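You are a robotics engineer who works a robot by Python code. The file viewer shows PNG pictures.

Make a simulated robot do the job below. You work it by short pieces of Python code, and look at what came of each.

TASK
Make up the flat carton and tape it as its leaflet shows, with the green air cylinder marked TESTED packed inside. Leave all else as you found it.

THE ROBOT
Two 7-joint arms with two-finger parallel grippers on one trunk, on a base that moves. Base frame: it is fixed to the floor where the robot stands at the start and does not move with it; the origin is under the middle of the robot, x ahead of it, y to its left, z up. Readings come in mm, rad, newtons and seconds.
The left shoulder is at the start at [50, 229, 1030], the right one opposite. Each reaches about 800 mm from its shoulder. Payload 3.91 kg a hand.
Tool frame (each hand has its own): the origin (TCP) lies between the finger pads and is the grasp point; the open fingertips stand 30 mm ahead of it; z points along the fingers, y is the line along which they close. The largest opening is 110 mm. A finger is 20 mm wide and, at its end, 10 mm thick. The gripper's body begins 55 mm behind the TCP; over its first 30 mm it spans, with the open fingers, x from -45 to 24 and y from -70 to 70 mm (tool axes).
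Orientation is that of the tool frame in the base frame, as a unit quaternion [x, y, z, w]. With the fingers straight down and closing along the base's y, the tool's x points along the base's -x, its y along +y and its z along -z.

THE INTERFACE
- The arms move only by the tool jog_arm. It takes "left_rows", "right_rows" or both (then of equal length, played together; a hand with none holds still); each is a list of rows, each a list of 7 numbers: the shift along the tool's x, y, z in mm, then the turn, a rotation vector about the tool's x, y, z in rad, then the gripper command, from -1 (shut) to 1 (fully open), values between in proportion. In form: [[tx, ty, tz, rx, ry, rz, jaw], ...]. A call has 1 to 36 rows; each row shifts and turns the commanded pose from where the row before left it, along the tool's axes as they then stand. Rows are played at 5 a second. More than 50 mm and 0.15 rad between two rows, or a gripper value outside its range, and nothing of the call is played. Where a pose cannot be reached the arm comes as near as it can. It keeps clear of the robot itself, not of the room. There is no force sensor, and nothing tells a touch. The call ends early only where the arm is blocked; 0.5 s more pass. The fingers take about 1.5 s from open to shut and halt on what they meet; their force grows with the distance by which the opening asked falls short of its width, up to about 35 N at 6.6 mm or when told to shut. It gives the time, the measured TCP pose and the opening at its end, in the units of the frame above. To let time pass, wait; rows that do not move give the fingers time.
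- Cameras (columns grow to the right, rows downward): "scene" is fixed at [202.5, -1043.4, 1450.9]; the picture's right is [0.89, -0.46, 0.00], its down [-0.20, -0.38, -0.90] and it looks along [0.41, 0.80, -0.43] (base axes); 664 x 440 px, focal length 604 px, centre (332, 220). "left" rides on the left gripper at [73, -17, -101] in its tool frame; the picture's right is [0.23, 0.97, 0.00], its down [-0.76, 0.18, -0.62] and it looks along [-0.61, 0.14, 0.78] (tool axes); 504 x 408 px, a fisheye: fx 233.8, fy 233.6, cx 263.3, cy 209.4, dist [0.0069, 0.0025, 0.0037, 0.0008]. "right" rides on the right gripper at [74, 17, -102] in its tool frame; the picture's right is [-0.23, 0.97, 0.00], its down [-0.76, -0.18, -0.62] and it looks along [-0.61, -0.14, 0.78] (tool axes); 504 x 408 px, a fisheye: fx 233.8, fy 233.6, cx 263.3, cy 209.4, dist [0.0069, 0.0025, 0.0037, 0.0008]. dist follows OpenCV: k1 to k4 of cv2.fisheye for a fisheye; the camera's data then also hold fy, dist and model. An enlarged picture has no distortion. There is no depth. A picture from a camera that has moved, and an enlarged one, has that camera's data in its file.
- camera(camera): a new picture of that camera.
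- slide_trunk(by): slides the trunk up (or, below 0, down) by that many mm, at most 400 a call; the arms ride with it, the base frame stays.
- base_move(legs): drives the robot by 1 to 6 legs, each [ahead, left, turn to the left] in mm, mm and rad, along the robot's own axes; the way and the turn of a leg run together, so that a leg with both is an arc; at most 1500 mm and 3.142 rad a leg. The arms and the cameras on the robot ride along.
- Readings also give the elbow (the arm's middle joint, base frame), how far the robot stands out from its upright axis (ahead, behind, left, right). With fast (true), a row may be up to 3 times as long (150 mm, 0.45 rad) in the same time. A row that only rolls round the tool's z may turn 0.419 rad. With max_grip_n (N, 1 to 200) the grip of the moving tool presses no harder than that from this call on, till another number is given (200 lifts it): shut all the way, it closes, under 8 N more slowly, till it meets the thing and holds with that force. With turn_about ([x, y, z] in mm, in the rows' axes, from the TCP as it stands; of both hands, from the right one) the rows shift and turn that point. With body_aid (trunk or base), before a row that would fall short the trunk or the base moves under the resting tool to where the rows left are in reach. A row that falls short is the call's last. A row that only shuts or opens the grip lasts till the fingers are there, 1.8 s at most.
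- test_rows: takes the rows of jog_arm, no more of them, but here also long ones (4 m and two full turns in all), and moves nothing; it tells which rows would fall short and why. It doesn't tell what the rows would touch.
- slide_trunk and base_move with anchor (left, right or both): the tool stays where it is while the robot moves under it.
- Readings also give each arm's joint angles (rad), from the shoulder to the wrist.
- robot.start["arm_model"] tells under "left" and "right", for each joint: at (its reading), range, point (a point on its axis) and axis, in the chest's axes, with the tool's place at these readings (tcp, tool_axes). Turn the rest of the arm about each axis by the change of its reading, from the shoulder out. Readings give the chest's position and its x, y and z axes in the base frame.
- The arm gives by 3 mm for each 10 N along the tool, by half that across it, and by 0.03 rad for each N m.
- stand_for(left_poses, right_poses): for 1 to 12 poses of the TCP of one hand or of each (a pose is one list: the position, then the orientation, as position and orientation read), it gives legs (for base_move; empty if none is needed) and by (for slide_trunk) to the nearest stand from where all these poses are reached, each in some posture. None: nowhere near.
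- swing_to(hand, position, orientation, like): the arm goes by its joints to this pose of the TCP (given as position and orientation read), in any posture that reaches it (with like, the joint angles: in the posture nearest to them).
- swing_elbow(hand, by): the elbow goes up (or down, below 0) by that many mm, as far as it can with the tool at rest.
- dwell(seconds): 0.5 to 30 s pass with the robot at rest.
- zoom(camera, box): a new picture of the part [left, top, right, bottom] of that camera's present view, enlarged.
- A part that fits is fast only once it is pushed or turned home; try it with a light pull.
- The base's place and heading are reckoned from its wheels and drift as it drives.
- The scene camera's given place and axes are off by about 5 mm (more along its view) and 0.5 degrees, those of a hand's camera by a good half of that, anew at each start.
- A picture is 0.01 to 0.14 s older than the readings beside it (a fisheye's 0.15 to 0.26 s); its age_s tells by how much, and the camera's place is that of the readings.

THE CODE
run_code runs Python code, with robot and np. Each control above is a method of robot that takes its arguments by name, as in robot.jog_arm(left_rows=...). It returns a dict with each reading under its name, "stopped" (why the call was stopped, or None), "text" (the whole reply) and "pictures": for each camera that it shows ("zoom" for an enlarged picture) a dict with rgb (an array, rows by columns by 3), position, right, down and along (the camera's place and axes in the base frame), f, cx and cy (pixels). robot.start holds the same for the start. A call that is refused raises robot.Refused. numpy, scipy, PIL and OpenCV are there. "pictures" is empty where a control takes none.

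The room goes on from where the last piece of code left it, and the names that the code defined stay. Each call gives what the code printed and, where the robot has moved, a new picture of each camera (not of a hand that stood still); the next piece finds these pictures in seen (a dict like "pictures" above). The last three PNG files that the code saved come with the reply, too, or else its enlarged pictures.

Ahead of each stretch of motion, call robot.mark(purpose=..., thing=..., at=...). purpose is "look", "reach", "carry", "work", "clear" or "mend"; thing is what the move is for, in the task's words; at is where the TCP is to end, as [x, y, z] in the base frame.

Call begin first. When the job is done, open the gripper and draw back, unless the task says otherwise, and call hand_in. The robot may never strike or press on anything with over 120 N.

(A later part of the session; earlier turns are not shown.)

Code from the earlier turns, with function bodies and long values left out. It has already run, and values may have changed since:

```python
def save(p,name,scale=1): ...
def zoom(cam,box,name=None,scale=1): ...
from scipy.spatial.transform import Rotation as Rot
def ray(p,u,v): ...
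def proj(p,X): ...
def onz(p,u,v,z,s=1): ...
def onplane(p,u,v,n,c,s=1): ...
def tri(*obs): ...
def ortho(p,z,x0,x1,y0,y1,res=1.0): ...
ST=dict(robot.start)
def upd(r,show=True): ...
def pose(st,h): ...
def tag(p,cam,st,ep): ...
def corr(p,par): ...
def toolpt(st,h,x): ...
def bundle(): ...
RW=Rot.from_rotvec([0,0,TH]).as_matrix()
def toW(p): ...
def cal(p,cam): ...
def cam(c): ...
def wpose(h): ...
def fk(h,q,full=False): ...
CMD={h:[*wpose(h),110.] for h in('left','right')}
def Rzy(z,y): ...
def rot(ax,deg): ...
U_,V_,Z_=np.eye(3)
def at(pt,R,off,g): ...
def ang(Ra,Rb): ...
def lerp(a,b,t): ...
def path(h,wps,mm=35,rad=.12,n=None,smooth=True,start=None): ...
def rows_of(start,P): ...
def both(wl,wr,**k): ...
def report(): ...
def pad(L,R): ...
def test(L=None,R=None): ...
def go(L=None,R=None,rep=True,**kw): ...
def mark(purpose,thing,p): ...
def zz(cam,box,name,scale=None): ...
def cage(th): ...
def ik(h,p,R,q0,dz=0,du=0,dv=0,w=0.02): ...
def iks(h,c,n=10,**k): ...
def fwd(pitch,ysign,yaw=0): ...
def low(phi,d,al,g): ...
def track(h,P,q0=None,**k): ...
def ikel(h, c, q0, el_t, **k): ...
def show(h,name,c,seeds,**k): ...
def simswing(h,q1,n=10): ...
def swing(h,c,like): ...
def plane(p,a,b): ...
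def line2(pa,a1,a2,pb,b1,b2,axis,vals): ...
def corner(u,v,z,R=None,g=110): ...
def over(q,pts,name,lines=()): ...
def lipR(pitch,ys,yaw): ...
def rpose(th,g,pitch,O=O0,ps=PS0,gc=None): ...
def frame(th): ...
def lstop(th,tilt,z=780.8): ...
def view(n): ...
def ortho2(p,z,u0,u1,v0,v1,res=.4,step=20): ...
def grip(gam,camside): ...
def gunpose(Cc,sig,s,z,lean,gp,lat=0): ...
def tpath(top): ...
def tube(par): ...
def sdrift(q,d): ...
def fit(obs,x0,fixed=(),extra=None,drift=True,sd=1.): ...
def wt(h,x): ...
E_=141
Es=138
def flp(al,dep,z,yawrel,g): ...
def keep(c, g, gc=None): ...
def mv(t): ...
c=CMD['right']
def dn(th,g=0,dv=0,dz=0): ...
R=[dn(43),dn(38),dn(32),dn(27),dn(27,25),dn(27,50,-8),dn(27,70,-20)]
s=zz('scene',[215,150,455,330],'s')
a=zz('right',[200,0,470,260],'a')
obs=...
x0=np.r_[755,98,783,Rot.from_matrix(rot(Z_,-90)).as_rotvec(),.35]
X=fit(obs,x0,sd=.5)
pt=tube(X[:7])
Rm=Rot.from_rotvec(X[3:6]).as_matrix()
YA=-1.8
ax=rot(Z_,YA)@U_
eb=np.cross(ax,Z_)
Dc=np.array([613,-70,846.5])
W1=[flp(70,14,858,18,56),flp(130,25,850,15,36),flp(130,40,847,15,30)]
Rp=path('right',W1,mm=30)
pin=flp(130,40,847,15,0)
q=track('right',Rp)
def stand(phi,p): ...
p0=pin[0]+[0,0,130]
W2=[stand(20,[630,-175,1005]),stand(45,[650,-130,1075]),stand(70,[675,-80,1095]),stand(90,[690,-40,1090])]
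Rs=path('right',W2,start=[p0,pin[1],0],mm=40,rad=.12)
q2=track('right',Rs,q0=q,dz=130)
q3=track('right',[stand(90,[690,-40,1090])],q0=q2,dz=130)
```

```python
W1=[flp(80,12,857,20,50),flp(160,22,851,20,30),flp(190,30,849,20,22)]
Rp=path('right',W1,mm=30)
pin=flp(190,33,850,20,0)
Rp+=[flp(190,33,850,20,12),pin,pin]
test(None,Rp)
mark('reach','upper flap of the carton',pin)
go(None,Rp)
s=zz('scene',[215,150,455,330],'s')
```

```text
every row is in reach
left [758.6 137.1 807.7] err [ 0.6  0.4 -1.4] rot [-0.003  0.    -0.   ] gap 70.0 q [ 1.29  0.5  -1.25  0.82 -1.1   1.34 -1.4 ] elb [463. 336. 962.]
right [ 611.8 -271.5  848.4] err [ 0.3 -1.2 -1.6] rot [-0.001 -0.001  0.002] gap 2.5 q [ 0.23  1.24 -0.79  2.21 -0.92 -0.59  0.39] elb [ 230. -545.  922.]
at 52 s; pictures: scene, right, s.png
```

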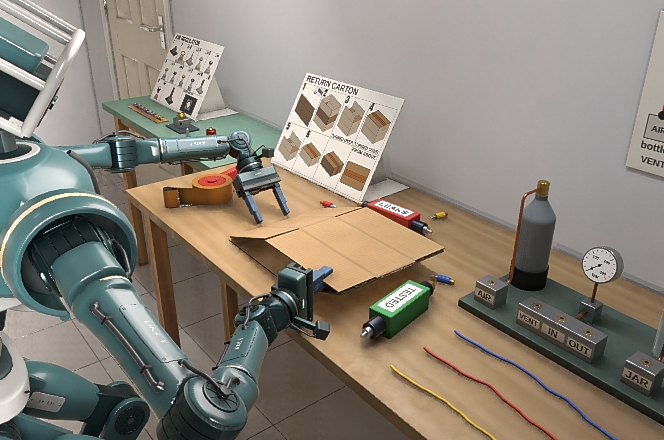

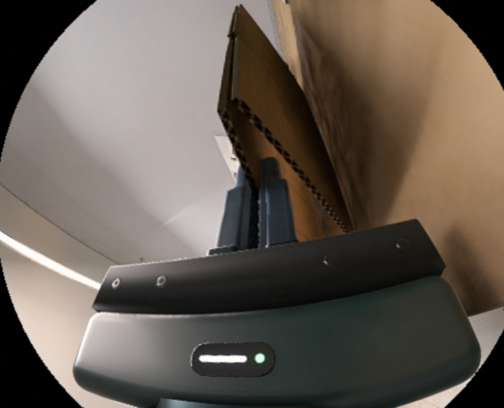

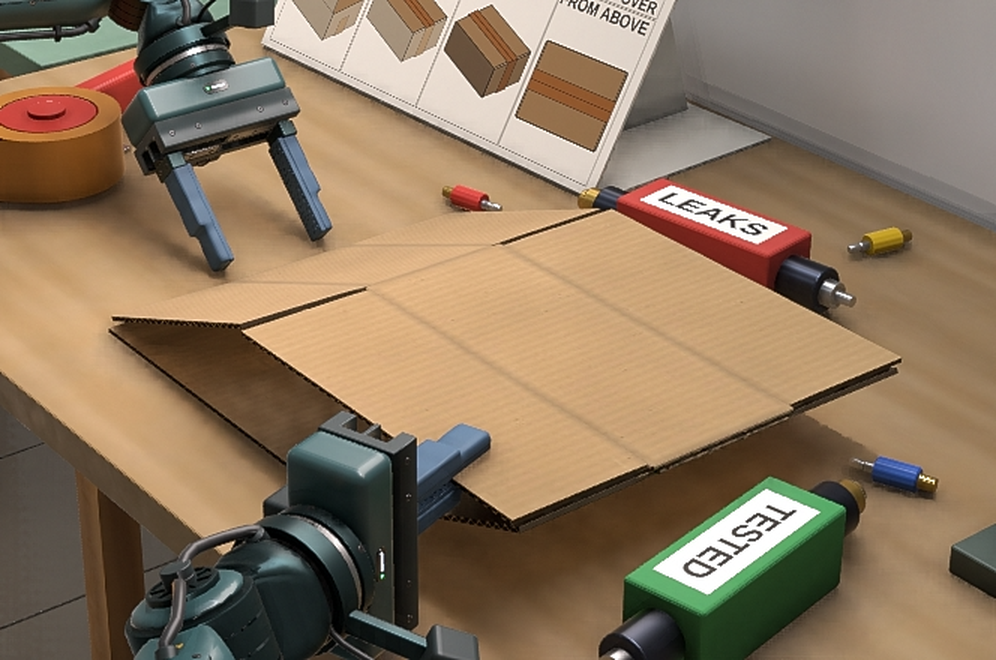

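```python
def resync():
    for h in CMD: CMD[h]=[*wpose(h),CMD[h][2]]
def trunk(by):
    z0=ST['chest position'][2];r=upd(robot.slide_trunk(by=by));resync();report();return r
def drive(legs,**k):
    r=upd(robot.base_move(legs=legs,**k));resync();print(ST['robot x, y, heading'],RW.T@np.array(ST['chest position']));report();return r
def dn_(sig): d=rot(Z_,sig)@U_;return d,np.cross(d,Z_)
SIG=55;d_,n_=dn_(SIG)
Rup=np.stack([-d_,-Z_,n_],1)@np.stack([eb,ax,Z_],1).T
R0_=pin[1];R1_=Rup@R0_
# carton corners in the tool frame, hanging at 40 deg
def cornersL(th):
    Dp=Dc.copy();Dp[2]=850;Cp=Dp+eb*261;o=-180*np.cos(np.radians(th))*eb-180*np.sin(np.radians(th))*Z_
    return np.array([R0_.T@(k+ax*y-pin[0]) for k in(Dp,Cp,Dp+o,Cp+o) for y in(0,282)])
KT=cornersL(40)
mark('carry','carton',[590,-180,1090])
trunk(190)
st=CMD['right'];tgt=[np.array([656-70-6,-173-8,1085.]),R1_,0]
mid=lerp(st,tgt,.5);mid[0]=np.array([610,-235,1105.])
Rs=path('right',[mid,tgt],rad=.11)
for c in Rs[::2]+Rs[-1:]: K=c[0]+KT@c[1].T;print(c[0].round(0),'low',K[K[:,2].argmin()].round(0),'umax',K[K[:,0].argmax()].round(0),'umin',K[:,0].min().round(0))
q=track('right',Rs)
RLp=Rzy(-Z_*np.cos(np.radians(35))-d_*np.sin(np.radians(35)),n_)
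for Rr_ in(RLp,RLp@rot(Z_,180)):
    hov=at([749-70+20,121+28,1125],Rr_,[0,0,30],40);print('x',Rr_[:,0])
    Ls=path('left',[[CMD['left'][0]+[0,60,90],CMD['left'][1],60],hov]);track('left',Ls)
test(None,Rs)
```

```text
left [758.2 136.8 995.5] err [0. 0. 0.] rot [0. 0. 0.] gap 70.0 q [ 1.31  0.51 -1.3   0.82 -1.06  1.32 -1.4 ] elb [ 465.  335. 1152.]
right [ 612.4 -270.5 1039.4] err [0. 0. 0.] rot [0. 0. 0.] gap 2.5 q [ 0.24  1.25 -0.8   2.22 -0.91 -0.59  0.39] elb [ 233. -541. 1115.]
[ 612. -267. 1053.] low [ 881. -202.  912.] umax [ 900.  -83. 1030.] umin 601.0
[ 612. -259. 1076.] low [ 854. -199.  892.] umax [ 901.  -89. 1011.] umin 585.0
[ 611. -250. 1094.] low [ 818. -190.  871.] umax [894. -91. 985.] umin 571.0
[ 611. -240. 1104.] low [ 776. -176.  849.] umax [877. -88. 953.] umin 560.0
[ 609. -229. 1105.] low [ 728. -156.  828.] umax [852. -81. 915.] umin 552.0
[ 604. -217. 1104.] low [ 674. -132.  814.] umax [816. -69. 881.] umin 544.0
[ 596. -204. 1100.] low [ 616. -102.  808.] umax [772. -52. 849.] umin 537.0
[ 585. -189. 1092.] low [558. -69. 807.] umax [721. -30. 821.] umin 531.0
[ 580. -181. 1085.] low [695. -17. 808.] umax [ 695.  -17. 1090.] umin 529.0
track err 0.0 min margin 0.11 [ 1.1   0.79 -0.84  2.04  1.39 -1.7   0.12] elbow [ 403. -463. 1127.]
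x [ 0.47   0.671 -0.574]
track err 0.0 min margin 0.14 [ 1.74  0.43 -1.63  0.7  -0.88  1.86  1.37] elbow [ 480.  315. 1266.]
x [-0.47  -0.671  0.574]
track err 0.0 min margin 0.07 [ 1.64  0.42 -1.35  0.71 -1.1   1.94 -1.72] elbow [ 483.  314. 1244.]
every row is in reach
at 55 s; pictures: scene, right, left
```

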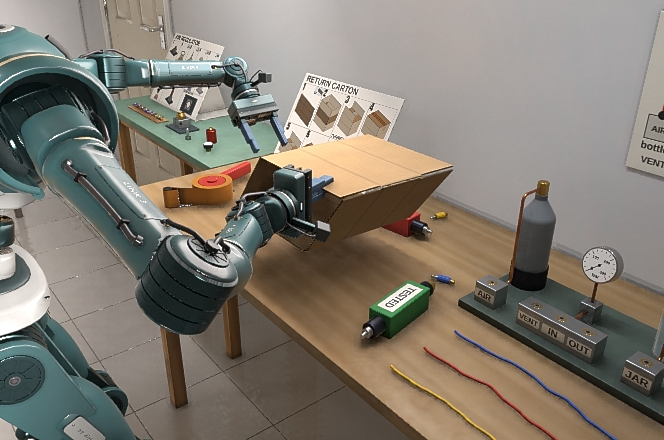

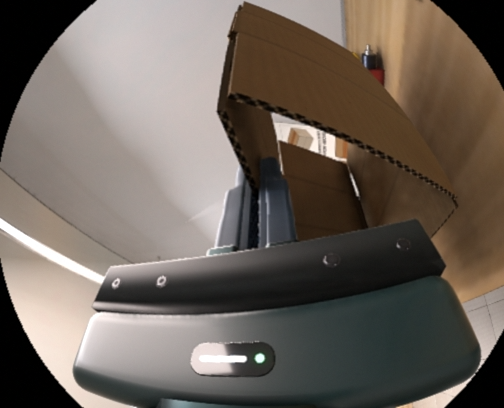

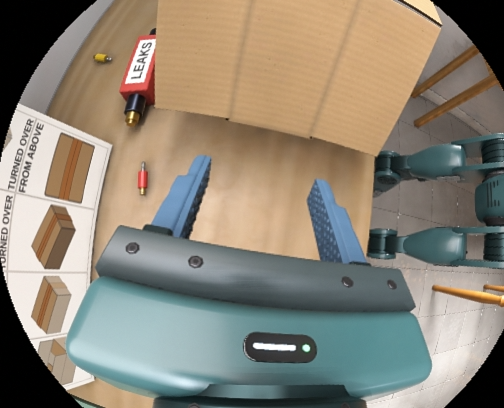

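```python
RLp=Rzy(-Z_*np.cos(np.radians(30))-d_*np.sin(np.radians(30)),-n_)
print(RLp[:,0])
hov=at([749-70+18,121+26,1130],RLp,[0,0,30],50)
Ls=path('left',[[CMD['left'][0]+[-10,50,100],CMD['left'][1],60],hov],n=11);track('left',Ls)
mark('carry','carton',tgt)
go(Ls,Rs)
mark('carry','carton',tgt[0]+[70,0,0])
drive([[68,0,0]])
```

```text
[-0.497 -0.709  0.5  ]
track err 0.0 min margin 0.1 [ 1.67  0.44 -1.36  0.81 -1.14  1.91 -1.67] elbow [ 480.  321. 1251.]
left [ 705.   158.4 1157.6] err [-0.6 -0.9  1.6] rot [0.006 0.003 0.004] gap 49.4 q [ 1.66  0.44 -1.35  0.8  -1.16  1.92 -1.66] elb [ 478.  320. 1250.]
right [ 579.4 -183.1 1087.2] err [-0.6 -2.1  2.2] rot [ 0.004 -0.005  0.001] gap 2.5 q [ 1.09  0.78 -0.82  2.04  1.38 -1.72  0.12] elb [ 402. -462. 1124.]
[212.0, 13.9, 0.175] [ 210.244  -23.836 1218.3  ]
left [ 773.1  159.6 1157.5] err [0. 0. 0.] rot [0. 0. 0.] gap 49.4 q [ 1.66  0.44 -1.35  0.8  -1.16  1.92 -1.66] elb [ 547.  320. 1248.]
right [ 648.  -182.1 1087. ] err [0. 0. 0.] rot [0. 0. 0.] gap 2.5 q [ 1.09  0.78 -0.82  2.05  1.38 -1.71  0.12] elb [ 472. -463. 1128.]
at 60 s; pictures: scene, right, left
```

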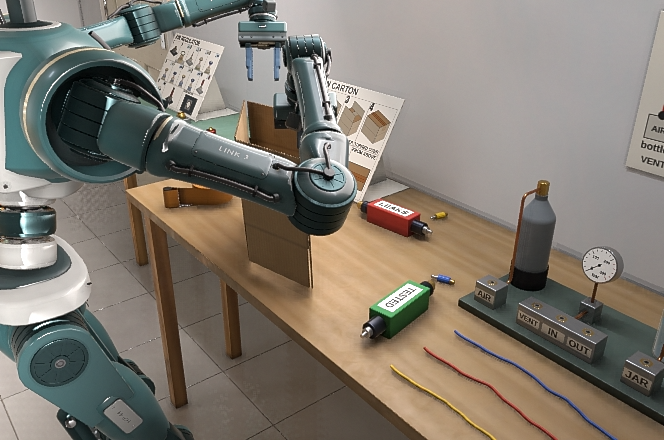

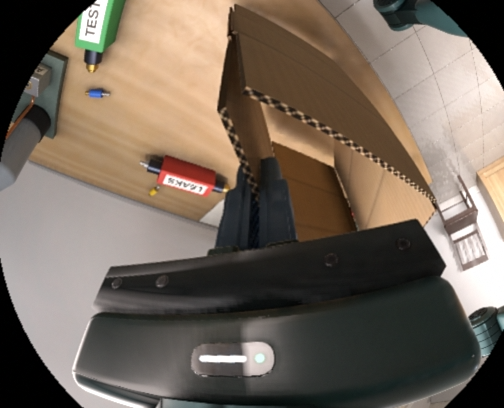

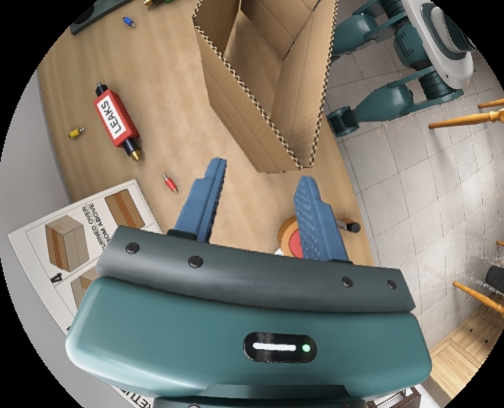

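```python
l=zz('left',[170,0,370,190],'l');a=zz('right',[210,0,460,240],'a');s=zz('scene',[220,90,350,300],'s')
```

```text
at 60 s; pictures: l.png, a.png, s.png
```

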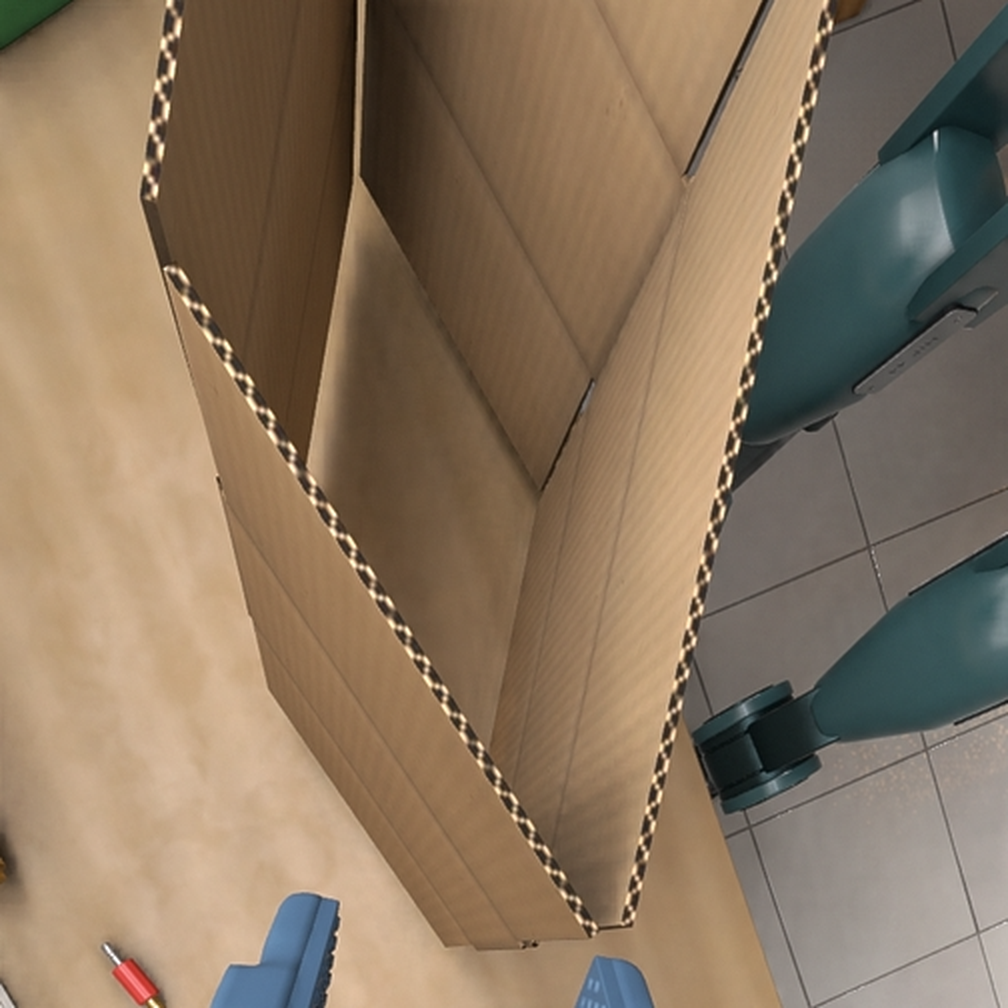

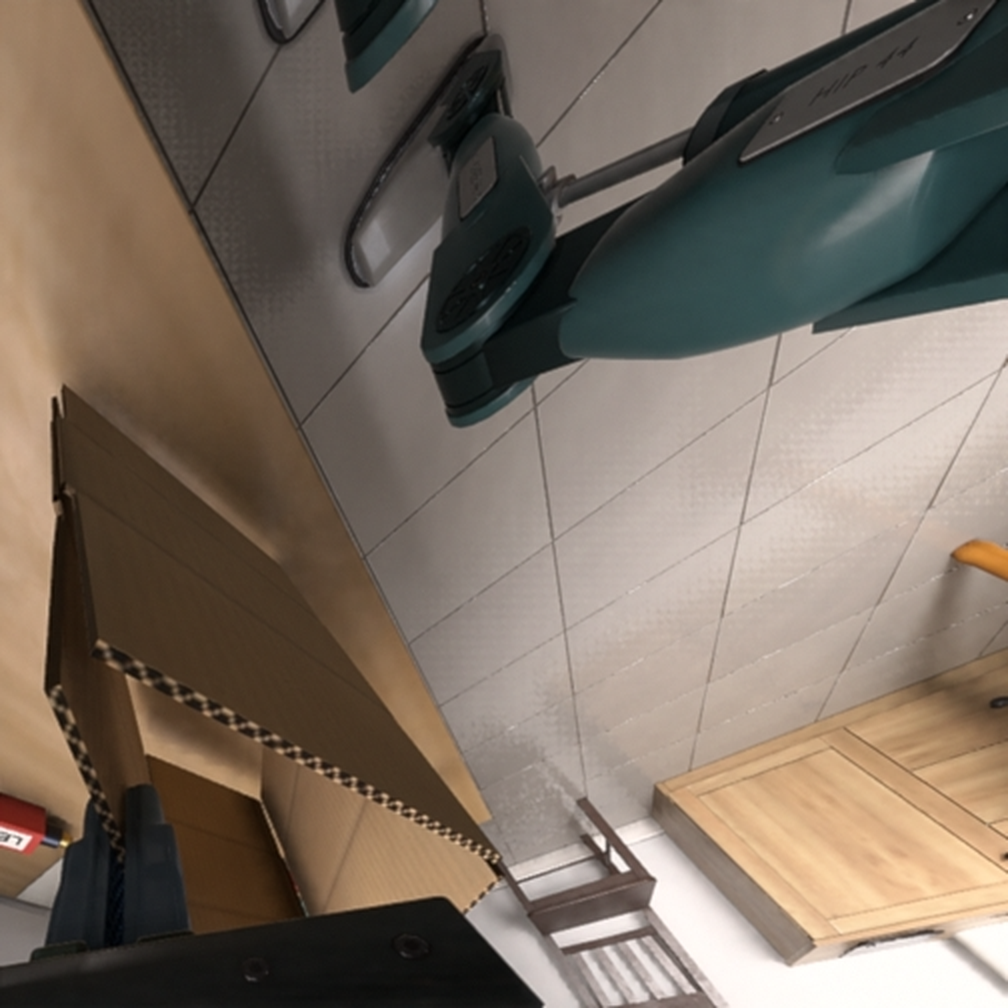

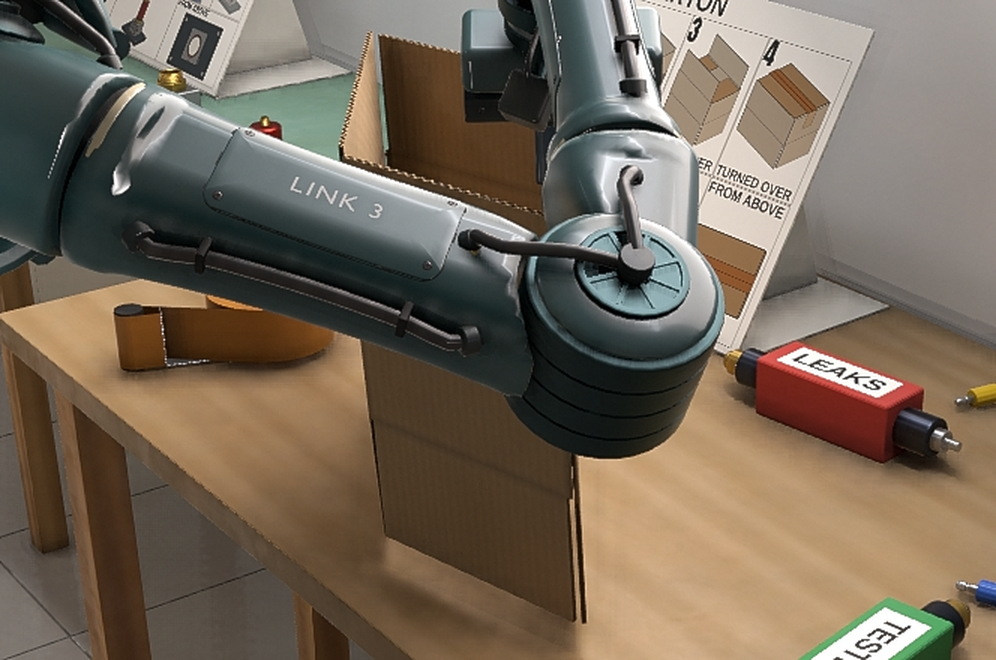

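```python
obs=[(l,628,924,('A','AB',-E_,1.5,3)),(l,595,934,('A','AD',-Es,1.5,3)),(l,171,270,('D','AD',-Es,1.5,3)),(l,148,197,('D','CD',-E_,1.5,3)),(l,686,180,('B','BC',-49,0,0)),(l,595,378,('B','BC',49,0,0)),(l,541,492,('B','BC',Es,0,3)),(l,269,688,('D','AD',Es,3,3)),(l,445,946,('A','AD',Es,3,3)),(l,360,177,('C','BC',Es,0,3)),
(a,52,690,('C','CD',-E_,1.5,3)),(a,99,650,('C','BC',-Es,1.5,3)),(a,497,859,('B','BC',-Es,1.5,3)),(a,65,386,('C','BC',Es,3,3)),
(s,371,33,('A','AB',-E_,1.5,3)),(s,341,155,('B','AB',-E_,1.5,3)),(s,385,535,('B','BC',Es,3,3)),(s,576,621,('C','BC',Es,3,3))]
x0=np.r_[730,150,945,Rot.from_matrix(np.stack([-d_,-Z_,n_],1)).as_rotvec(),.7]
X=fit(obs,x0);pt=tube(X[:7]);Rm=Rot.from_rotvec(X[3:6]).as_matrix();print(X[:3],'A->B',Rm[:,0],'axis',Rm[:,1])
for k,pn in(('A','AB'),('B','AB'),('C','CD'),('D','CD')): print(k,pt(k,pn,-141).round(0),pt(k,pn,141).round(0))
print(wt('right',[0,0,30]))
```

```text
rms 0.86 theta 47.1 drift [-1.1  1.8  0.   2.3]
[2.2 0.8 0.6 3.2 1.  2.8 0.4 1.2 0.8 1.2 2.8 2.8 2.6 2.8 1.4 5.1 1.7 1.5]
[726.293 157.206 948.375] A->B [-0.573 -0.819 -0.019] axis [ 0.043 -0.007 -0.999]
A [ 720.  158. 1089.] [732. 156. 808.]
B [ 571.  -56. 1084.] [583. -58. 802.]
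C [ 609. -232. 1087.] [ 621. -234.  805.]
D [ 758.  -18. 1092.] [770. -20. 810.]
[ 654.03  -173.641 1058.863]
at 60 s; pictures: none, as the robot has not moved
```

```python
CC=np.array([700,-30,0.])
def corners(c,sig,th):
    d,n=dn_(sig);e=-np.cos(np.radians(th))*d+np.sin(np.radians(th))*n
    A_=c+130.5*d-90.25*e;return dict(A=A_,B=A_-261*d,C=A_-261*d+180.5*e,D=A_+180.5*e)
K=corners(CC,55,47);print(K)
rt=[CMD['right'][0]+[33,7,-26],R1_,0]
def lgr(K,z,g,al=65): return at(K['A']-al*d_-1.5*n_+[0,0,z],RLp,[0,0,30],g)
pre=lgr(K,1032,30);pre[0]=pre[0]-RLp[:,2]*50
L,R=both([pre],[rt],mm=22)
mark('carry','carton',rt)
go(L,R)
l=zz('left',[170,20,370,230],'l')
over(l,[],'l',[(K['A']-1.5*n_+[0,0,1062],K['B']-1.5*n_+[0,0,1062]),(K['A']+[0,0,1059],K['D']+[0,0,1059])])
```

```text
{'A': array([756.088, 165.177,   0.   ]), 'B': array([606.384, -48.622,   0.   ]), 'C': array([ 643.912, -225.177,    0.   ]), 'D': array([793.616, -11.378,   0.   ])}
left [ 740.7  145.6 1101.4] err [0.2 0.1 0.1] rot [ 0.005 -0.006  0.003] gap 29.7 q [ 1.53  0.58 -1.34  1.14 -1.16  1.76 -1.54] elb [ 530.  356. 1216.]
right [ 680.8 -174.2 1062.5] err [-0.2  0.9  1.5] rot [-0.002 -0.001  0.003] gap 2.5 q [ 1.08  0.72 -0.87  1.91  1.3  -1.67  0.04] elb [ 484. -449. 1116.]
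at 61 s; pictures: scene, right, left, l.png
```

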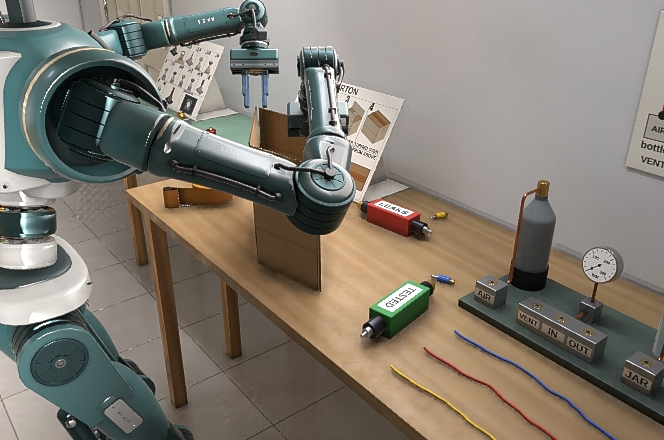

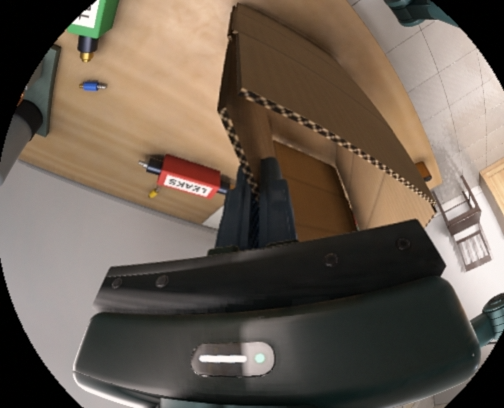

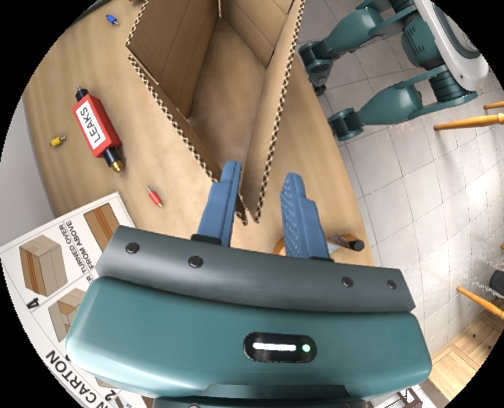

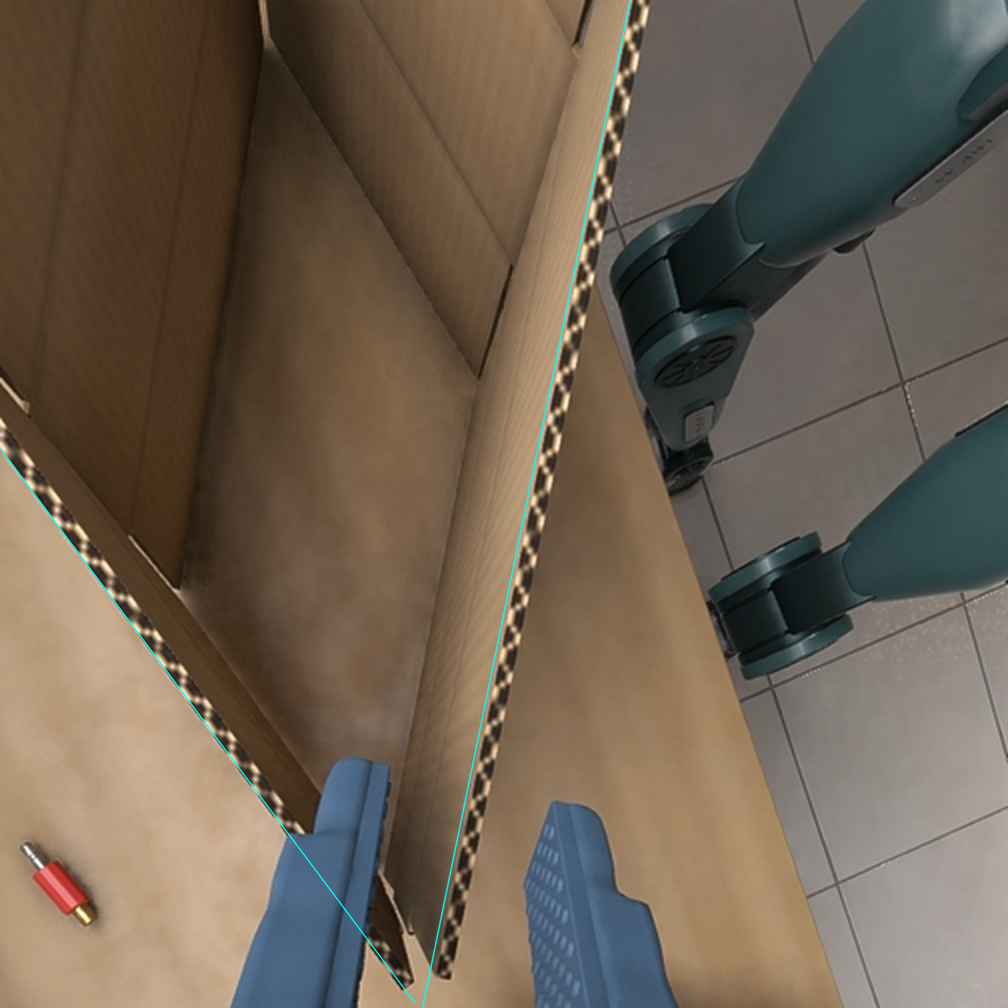

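```python
lg=lgr(K,1032,30);lg[0]=lg[0]-2.5*n_
L=path('left',[lg],mm=20)+[[lg[0],lg[1],12],[lg[0],lg[1],0],[lg[0],lg[1],0]]
mark('reach','long flap of the carton',lg)
go(L)
LP0,RP0=CMD['left'][0].copy(),CMD['right'][0].copy()
def shear(th,dz=0,sig=55,c=CC):
    K1=corners(c,sig,th);Rz=rot(Z_,sig-55)
    return [K1['A']+Rz@(LP0-K['A'])+[0,0,dz],Rz@RLp,0],[K1['C']+Rz@(RP0-K['C'])+[0,0,dz],Rz@R1_,0]
ths=[52,60,70,80,90,100,110,119,127,134,139,142,142,142]
L,R=map(list,zip(*[shear(t,3) for t in ths]))
test(L,R)
```

```text
left [ 723.9  126.8 1057.7] err [-0.2  0.2 -0.3] rot [-0.005 -0.001  0.005] gap 3.0 q [ 1.45  0.61 -1.35  1.26 -1.19  1.65 -1.49] elb [ 524.  364. 1189.]
right [ 680.3 -173.8 1062.5] err [-0.7  1.3  1.5] rot [-0.002 -0.001  0.004] gap 2.5 q [ 1.08  0.72 -0.87  1.91  1.31 -1.67  0.03] elb [ 484. -449. 1116.]
every row is in reach
at 63 s; pictures: scene, left
```

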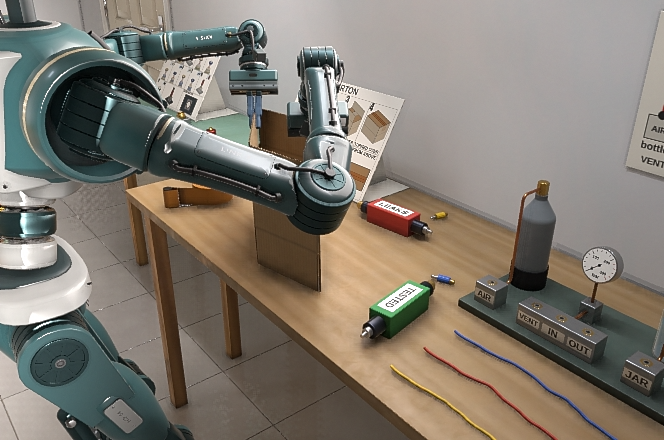

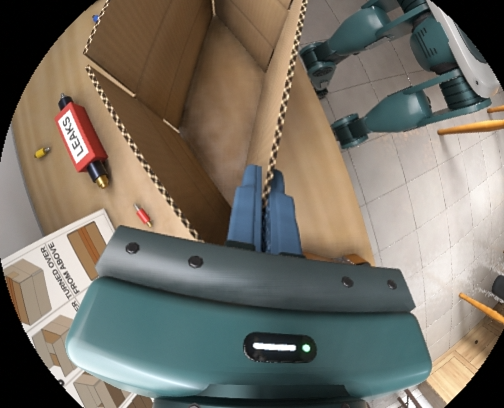

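```python
mark('work','open the flat carton',R[-1])
go(L,R)
```

```text
left [ 657.9   16.1 1061.5] err [1.3 4.3 0.5] rot [0.013 0.019 0.012] gap 3.0 q [ 1.45  0.5  -1.38  1.53 -1.19  1.49 -1.13] elb [ 541.  334. 1187.]
right [ 750.1  -64.8 1064.3] err [ 1.5 -4.3  0.3] rot [-0.014 -0.022  0.013] gap 3.0 q [ 1.22  0.34 -0.99  1.52  1.15 -1.64  0.02] elb [ 545. -340. 1129.]
at 66 s; pictures: scene, right, left
```

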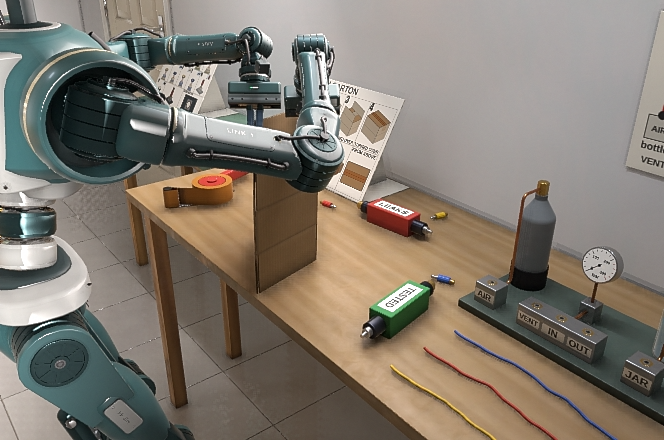

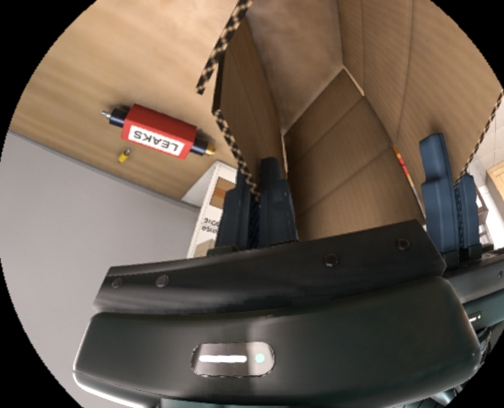

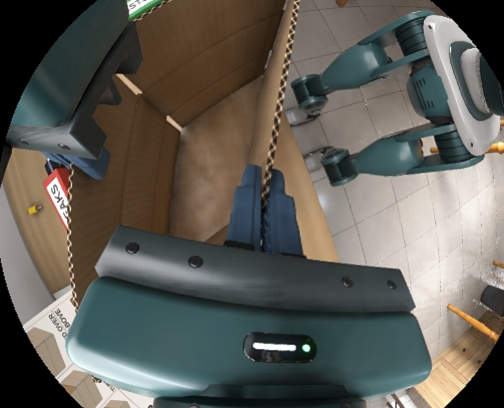

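```python
L,R=map(list,zip(*[shear(t,z) for t,z in[(136,3),(127,3),(117,3),(107,3),(98,3),(92,2),(90,0)]]))
mark('work','open the flat carton',R[-1])
go(L,R)
c=CMD['left'];go([[c[0],c[1],20],[c[0],c[1],40],[c[0],c[1],44]])
l=zz('left',[20,0,370,260],'l')
```

```text
left [ 669.7   89.2 1058. ] err [ 0.7 -0.8  0. ] rot [-0.008 -0.003 -0.001] gap 2.6 q [ 1.43  0.67 -1.35  1.54 -1.18  1.55 -1.3 ] elb [ 513.  381. 1186.]
right [ 735.7 -137.4 1062.5] err [-0.5  1.2  1.5] rot [-0.003  0.001  0.003] gap 2.8 q [ 1.16  0.53 -0.91  1.65  1.23 -1.66 -0.04] elb [ 517. -393. 1119.]
left [ 669.2   90.4 1056. ] err [ 0.2  0.4 -2. ] rot [-0.    -0.002 -0.001] gap 43.9 q [ 1.43  0.66 -1.35  1.54 -1.18  1.56 -1.29] elb [ 515.  381. 1185.]
right [ 735.7 -137.6 1062.5] err [-0.5  1.   1.5] rot [-0.002 -0.001  0.003] gap 2.8 q [ 1.16  0.53 -0.91  1.65  1.23 -1.66 -0.04] elb [ 519. -399. 1121.]
at 70 s; pictures: scene, right, left, l.png
```

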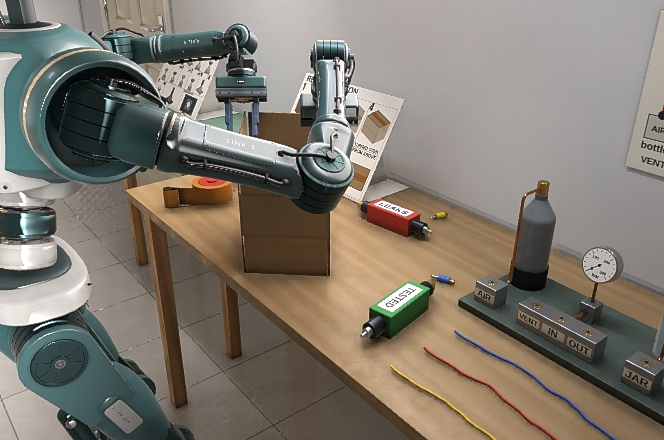

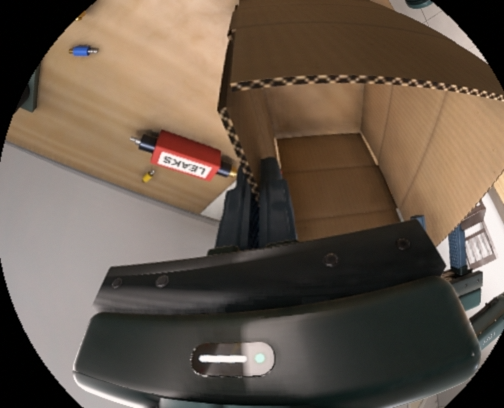

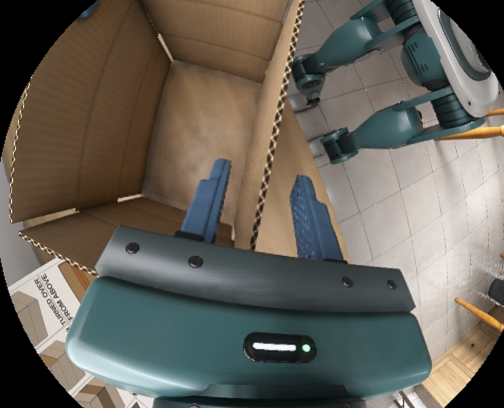

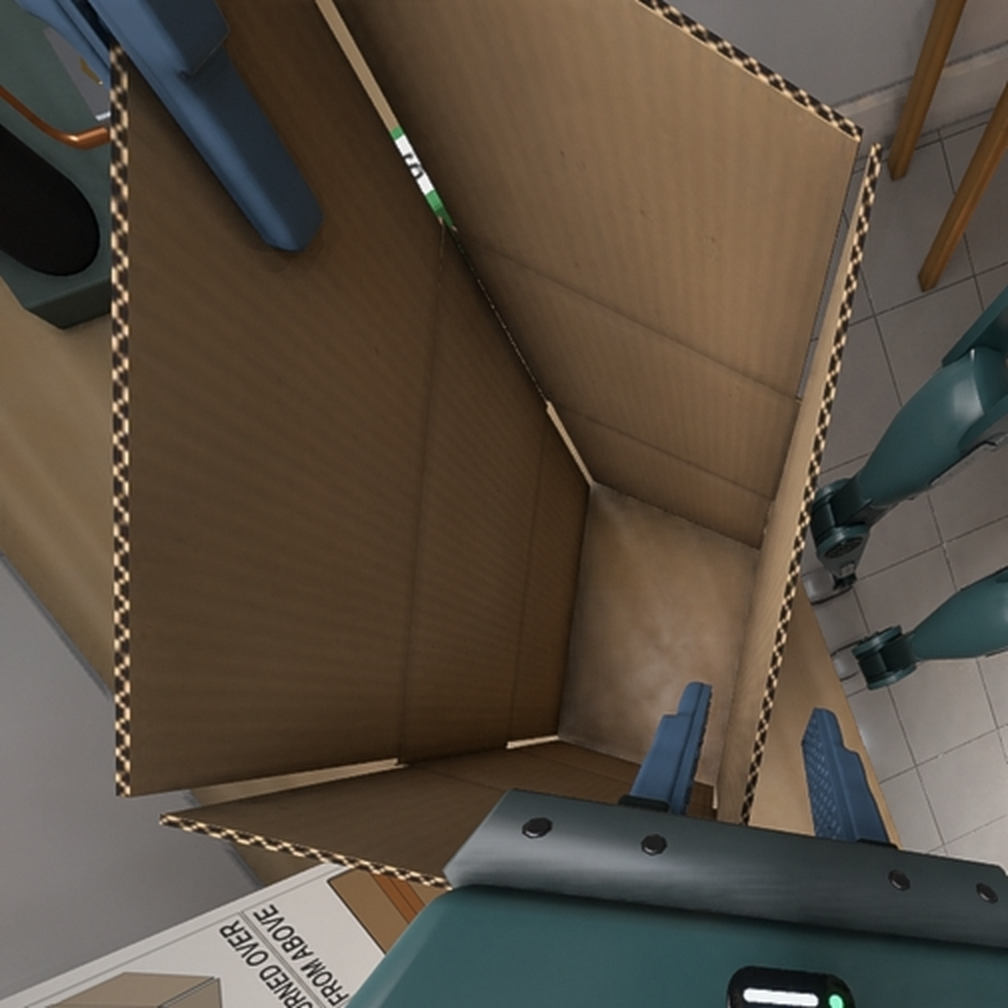

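```python
obs=[(l,124,795,('D','CD',-E_,1.5,3)),(l,875,147,('B','AB',-E_,1.5,3)),(l,858,135,('B','BC',-Es,1.5,3)),(l,801,400,('B','BC',-49,0,0)),(l,446,225,('C','CD',-51,0,0)),(l,549,402,('C','CD',51,0,0)),(l,590,484,('C','CD',E_,0,3)),(l,560,737,('D','CD',E_,0,3)),(l,508,745,('D','CD',51,0,0)),(l,400,762,('D','CD',-51,0,0)),(l,762,548,('B','BC',Es,0,3)),(l,773,498,('B','BC',49,0,0))]
x0=np.r_[700,130,921,Rot.from_matrix(np.stack([-d_,-Z_,n_],1)).as_rotvec(),1.5]
X=fit(obs,x0);pt=tube(X[:7]);Rm=Rot.from_rotvec(X[3:6]).as_matrix();print(X[:3],'A->B',Rm[:,0],'axis',Rm[:,1])
for k,pn in(('A','AB'),('B','AB'),('C','CD'),('D','CD')): print(k,pt(k,pn,-141).round(0),pt(k,pn,141).round(0))
print(corners(CC,55,90)); print('DA flap corner',onz(l,163,820,1059))
```

```text
rms 0.62 theta 83.0 drift [0.6 6.9 0.2 1.9]
[1.  1.2 0.7 0.8 1.3 1.7 1.3 3.2 0.6 0.6 2.6 2.7]
[714.998 146.805 924.645] A->B [-0.575 -0.818 -0.011] axis [ 0.001  0.013 -1.   ]
A [ 715.  145. 1066.] [715. 149. 784.]
B [ 565.  -69. 1063.] [565. -65. 781.]
C [ 699. -190. 1061.] [ 699. -186.  779.]
D [ 849.   24. 1064.] [849.  28. 782.]
{'A': array([700.923, 128.665,   0.   ]), 'B': array([551.22 , -85.134,   0.   ]), 'C': array([ 699.077, -188.665,    0.   ]), 'D': array([848.78 ,  25.134,   0.   ])}
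DA flap corner [ 852.289   28.969 1059.   ]
at 70 s; pictures: none, as the robot has not moved
```

```python
CC=np.array([706,-22,0.]);HZ=970.
def sflap(side,beta,tau=20,rho=62,g=60,back=0,c=None,sig=None,hz=None):
    c=CC if c is None else c;d,n=dn_(SIG if sig is None else sig);hz=hz or HZ
    o=d*side;b=np.radians(beta);t=np.radians(tau)
    R=Rzy(-Z_*np.cos(t)-o*np.sin(t),-n)
    f=-o*np.sin(b)+Z_*np.cos(b);nn=o*np.cos(b)+Z_*np.sin(b)
    return at(c+130.5*o+Z_*hz+rho*f+nn*(3+back+10*abs(np.cos(b+t))),R,[0,0,30],g)
print(R1_[:,1],-n_)
cl,cr=CMD['left'],CMD['right']
def up(c,dz,g=None): return [c[0]+[0,0,dz],c[1],c[2] if g is None else g]
go(None,[up(cr,0,20),up(cr,0,30)],rep=False)
Wl=[up(cl,48),up(sflap(1,0,16,back=14),55),sflap(1,0,16,back=10)]
Wr=[up(cr,48,34),up(sflap(-1,0,back=14),55),sflap(-1,0,back=10)]
L,R=both(Wl,Wr,mm=28)
track('left',L);track('right',R);test(L,R)
print([ (c[0]+30*c[1][:,2]).round(0) for c in L])
```

```text
[-0.819  0.574  0.   ] [-0.819  0.574 -0.   ]
track err 0.0 min margin 0.23 [ 1.57  0.33 -1.46  0.86 -1.37  1.68 -1.63] elbow [ 560.  286. 1220.]
track err 0.0 min margin 0.18 [ 1.01  0.75 -0.84  2.18  1.3  -1.71  0.24] elbow [ 467. -454. 1103.]
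every row is in reach
[array([ 660.,   78., 1065.]), array([ 661.,   78., 1081.]), array([ 679.,   82., 1083.]), array([ 714.,   89., 1085.]), array([ 753.,   97., 1087.]), array([ 784.,  104., 1087.]), array([ 796.,  107., 1087.]), array([ 796.,  106., 1067.]), array([ 794.,  103., 1032.])]
at 71 s; pictures: scene, right
```

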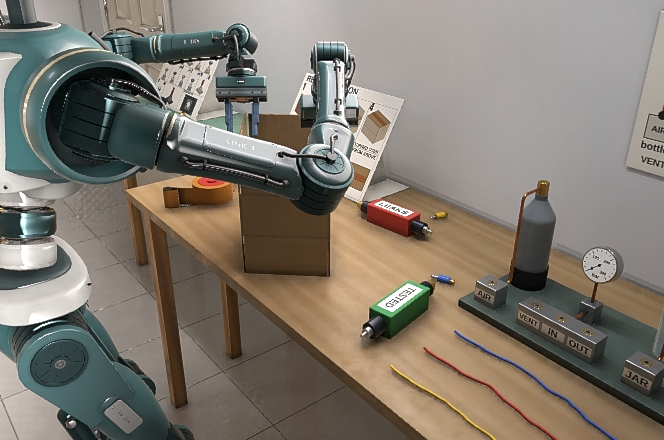

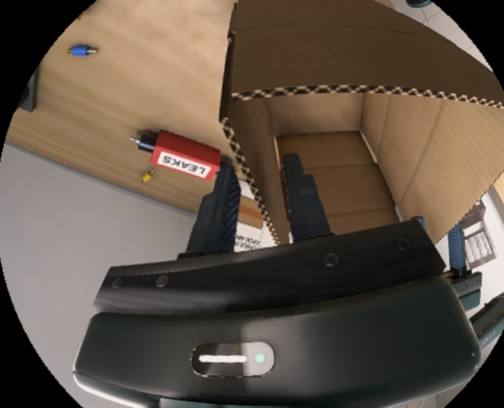

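```python
mark('reach','short flaps',Wr[-1])
go(L,R)
bs=[0,8,18,30,42,54,62]
L=[sflap(1,b,np.interp(b,[0,40],[16,20])) for b in bs];R=[sflap(-1,b) for b in bs]
mark('work','fold short flaps',R[-1])
go(L,R)
```

```text
left [ 799.4  109.6 1060.4] err [ 0.8 -0.6 -0.4] rot [-0.001  0.001 -0.002] gap 60.4 q [ 1.55  0.32 -1.43  0.85 -1.39  1.68 -1.63] elb [ 562.  280. 1217.]
right [ 611.9 -154.4 1058.5] err [-0.5  1.3 -1.7] rot [-0.003 -0.001 -0.   ] gap 60.1 q [ 1.05  0.78 -0.91  2.18  1.31 -1.66  0.26] elb [ 465. -462. 1114.]
left [ 758.6   52.9 1035.1] err [2.1 2.8 3.9] rot [ 0.008 -0.004  0.002] gap 60.4 q [ 1.51  0.34 -1.45  1.07 -1.33  1.58 -1.44] elb [ 564.  288. 1198.]
right [ 653.7  -95.1 1034.5] err [-1.8 -1.   3.3] rot [-0.01   0.003  0.001] gap 60.0 q [ 1.11  0.56 -1.03  1.96  1.2  -1.63  0.25] elb [ 508. -404. 1106.]
at 75 s; pictures: scene, right, left
```

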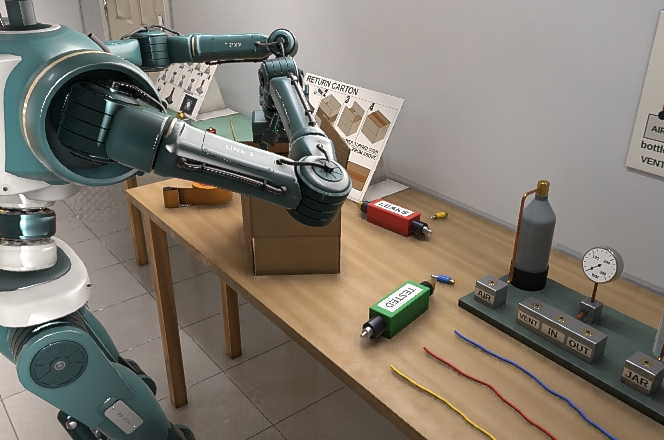

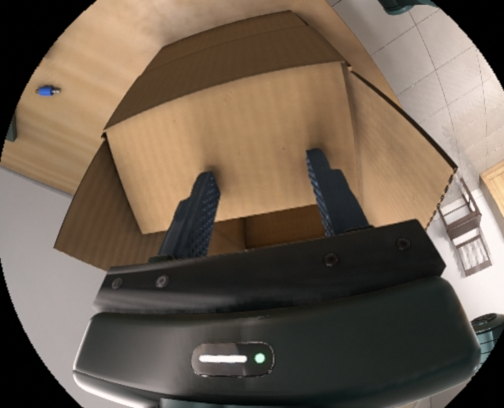

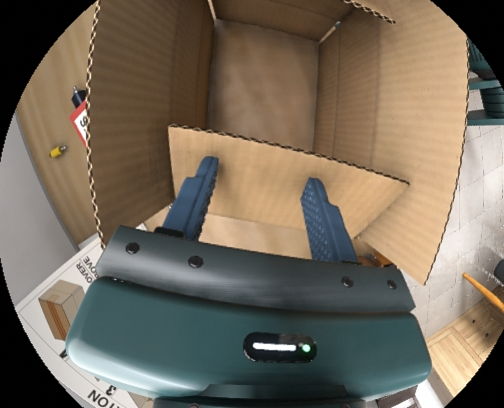

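```python
s=zz('scene',[215,150,385,300],'s');l=zz('left',[70,0,470,300],'l');a=zz('right',[40,0,470,290],'a')
```

```text
at 75 s; pictures: s.png, l.png, a.png
```

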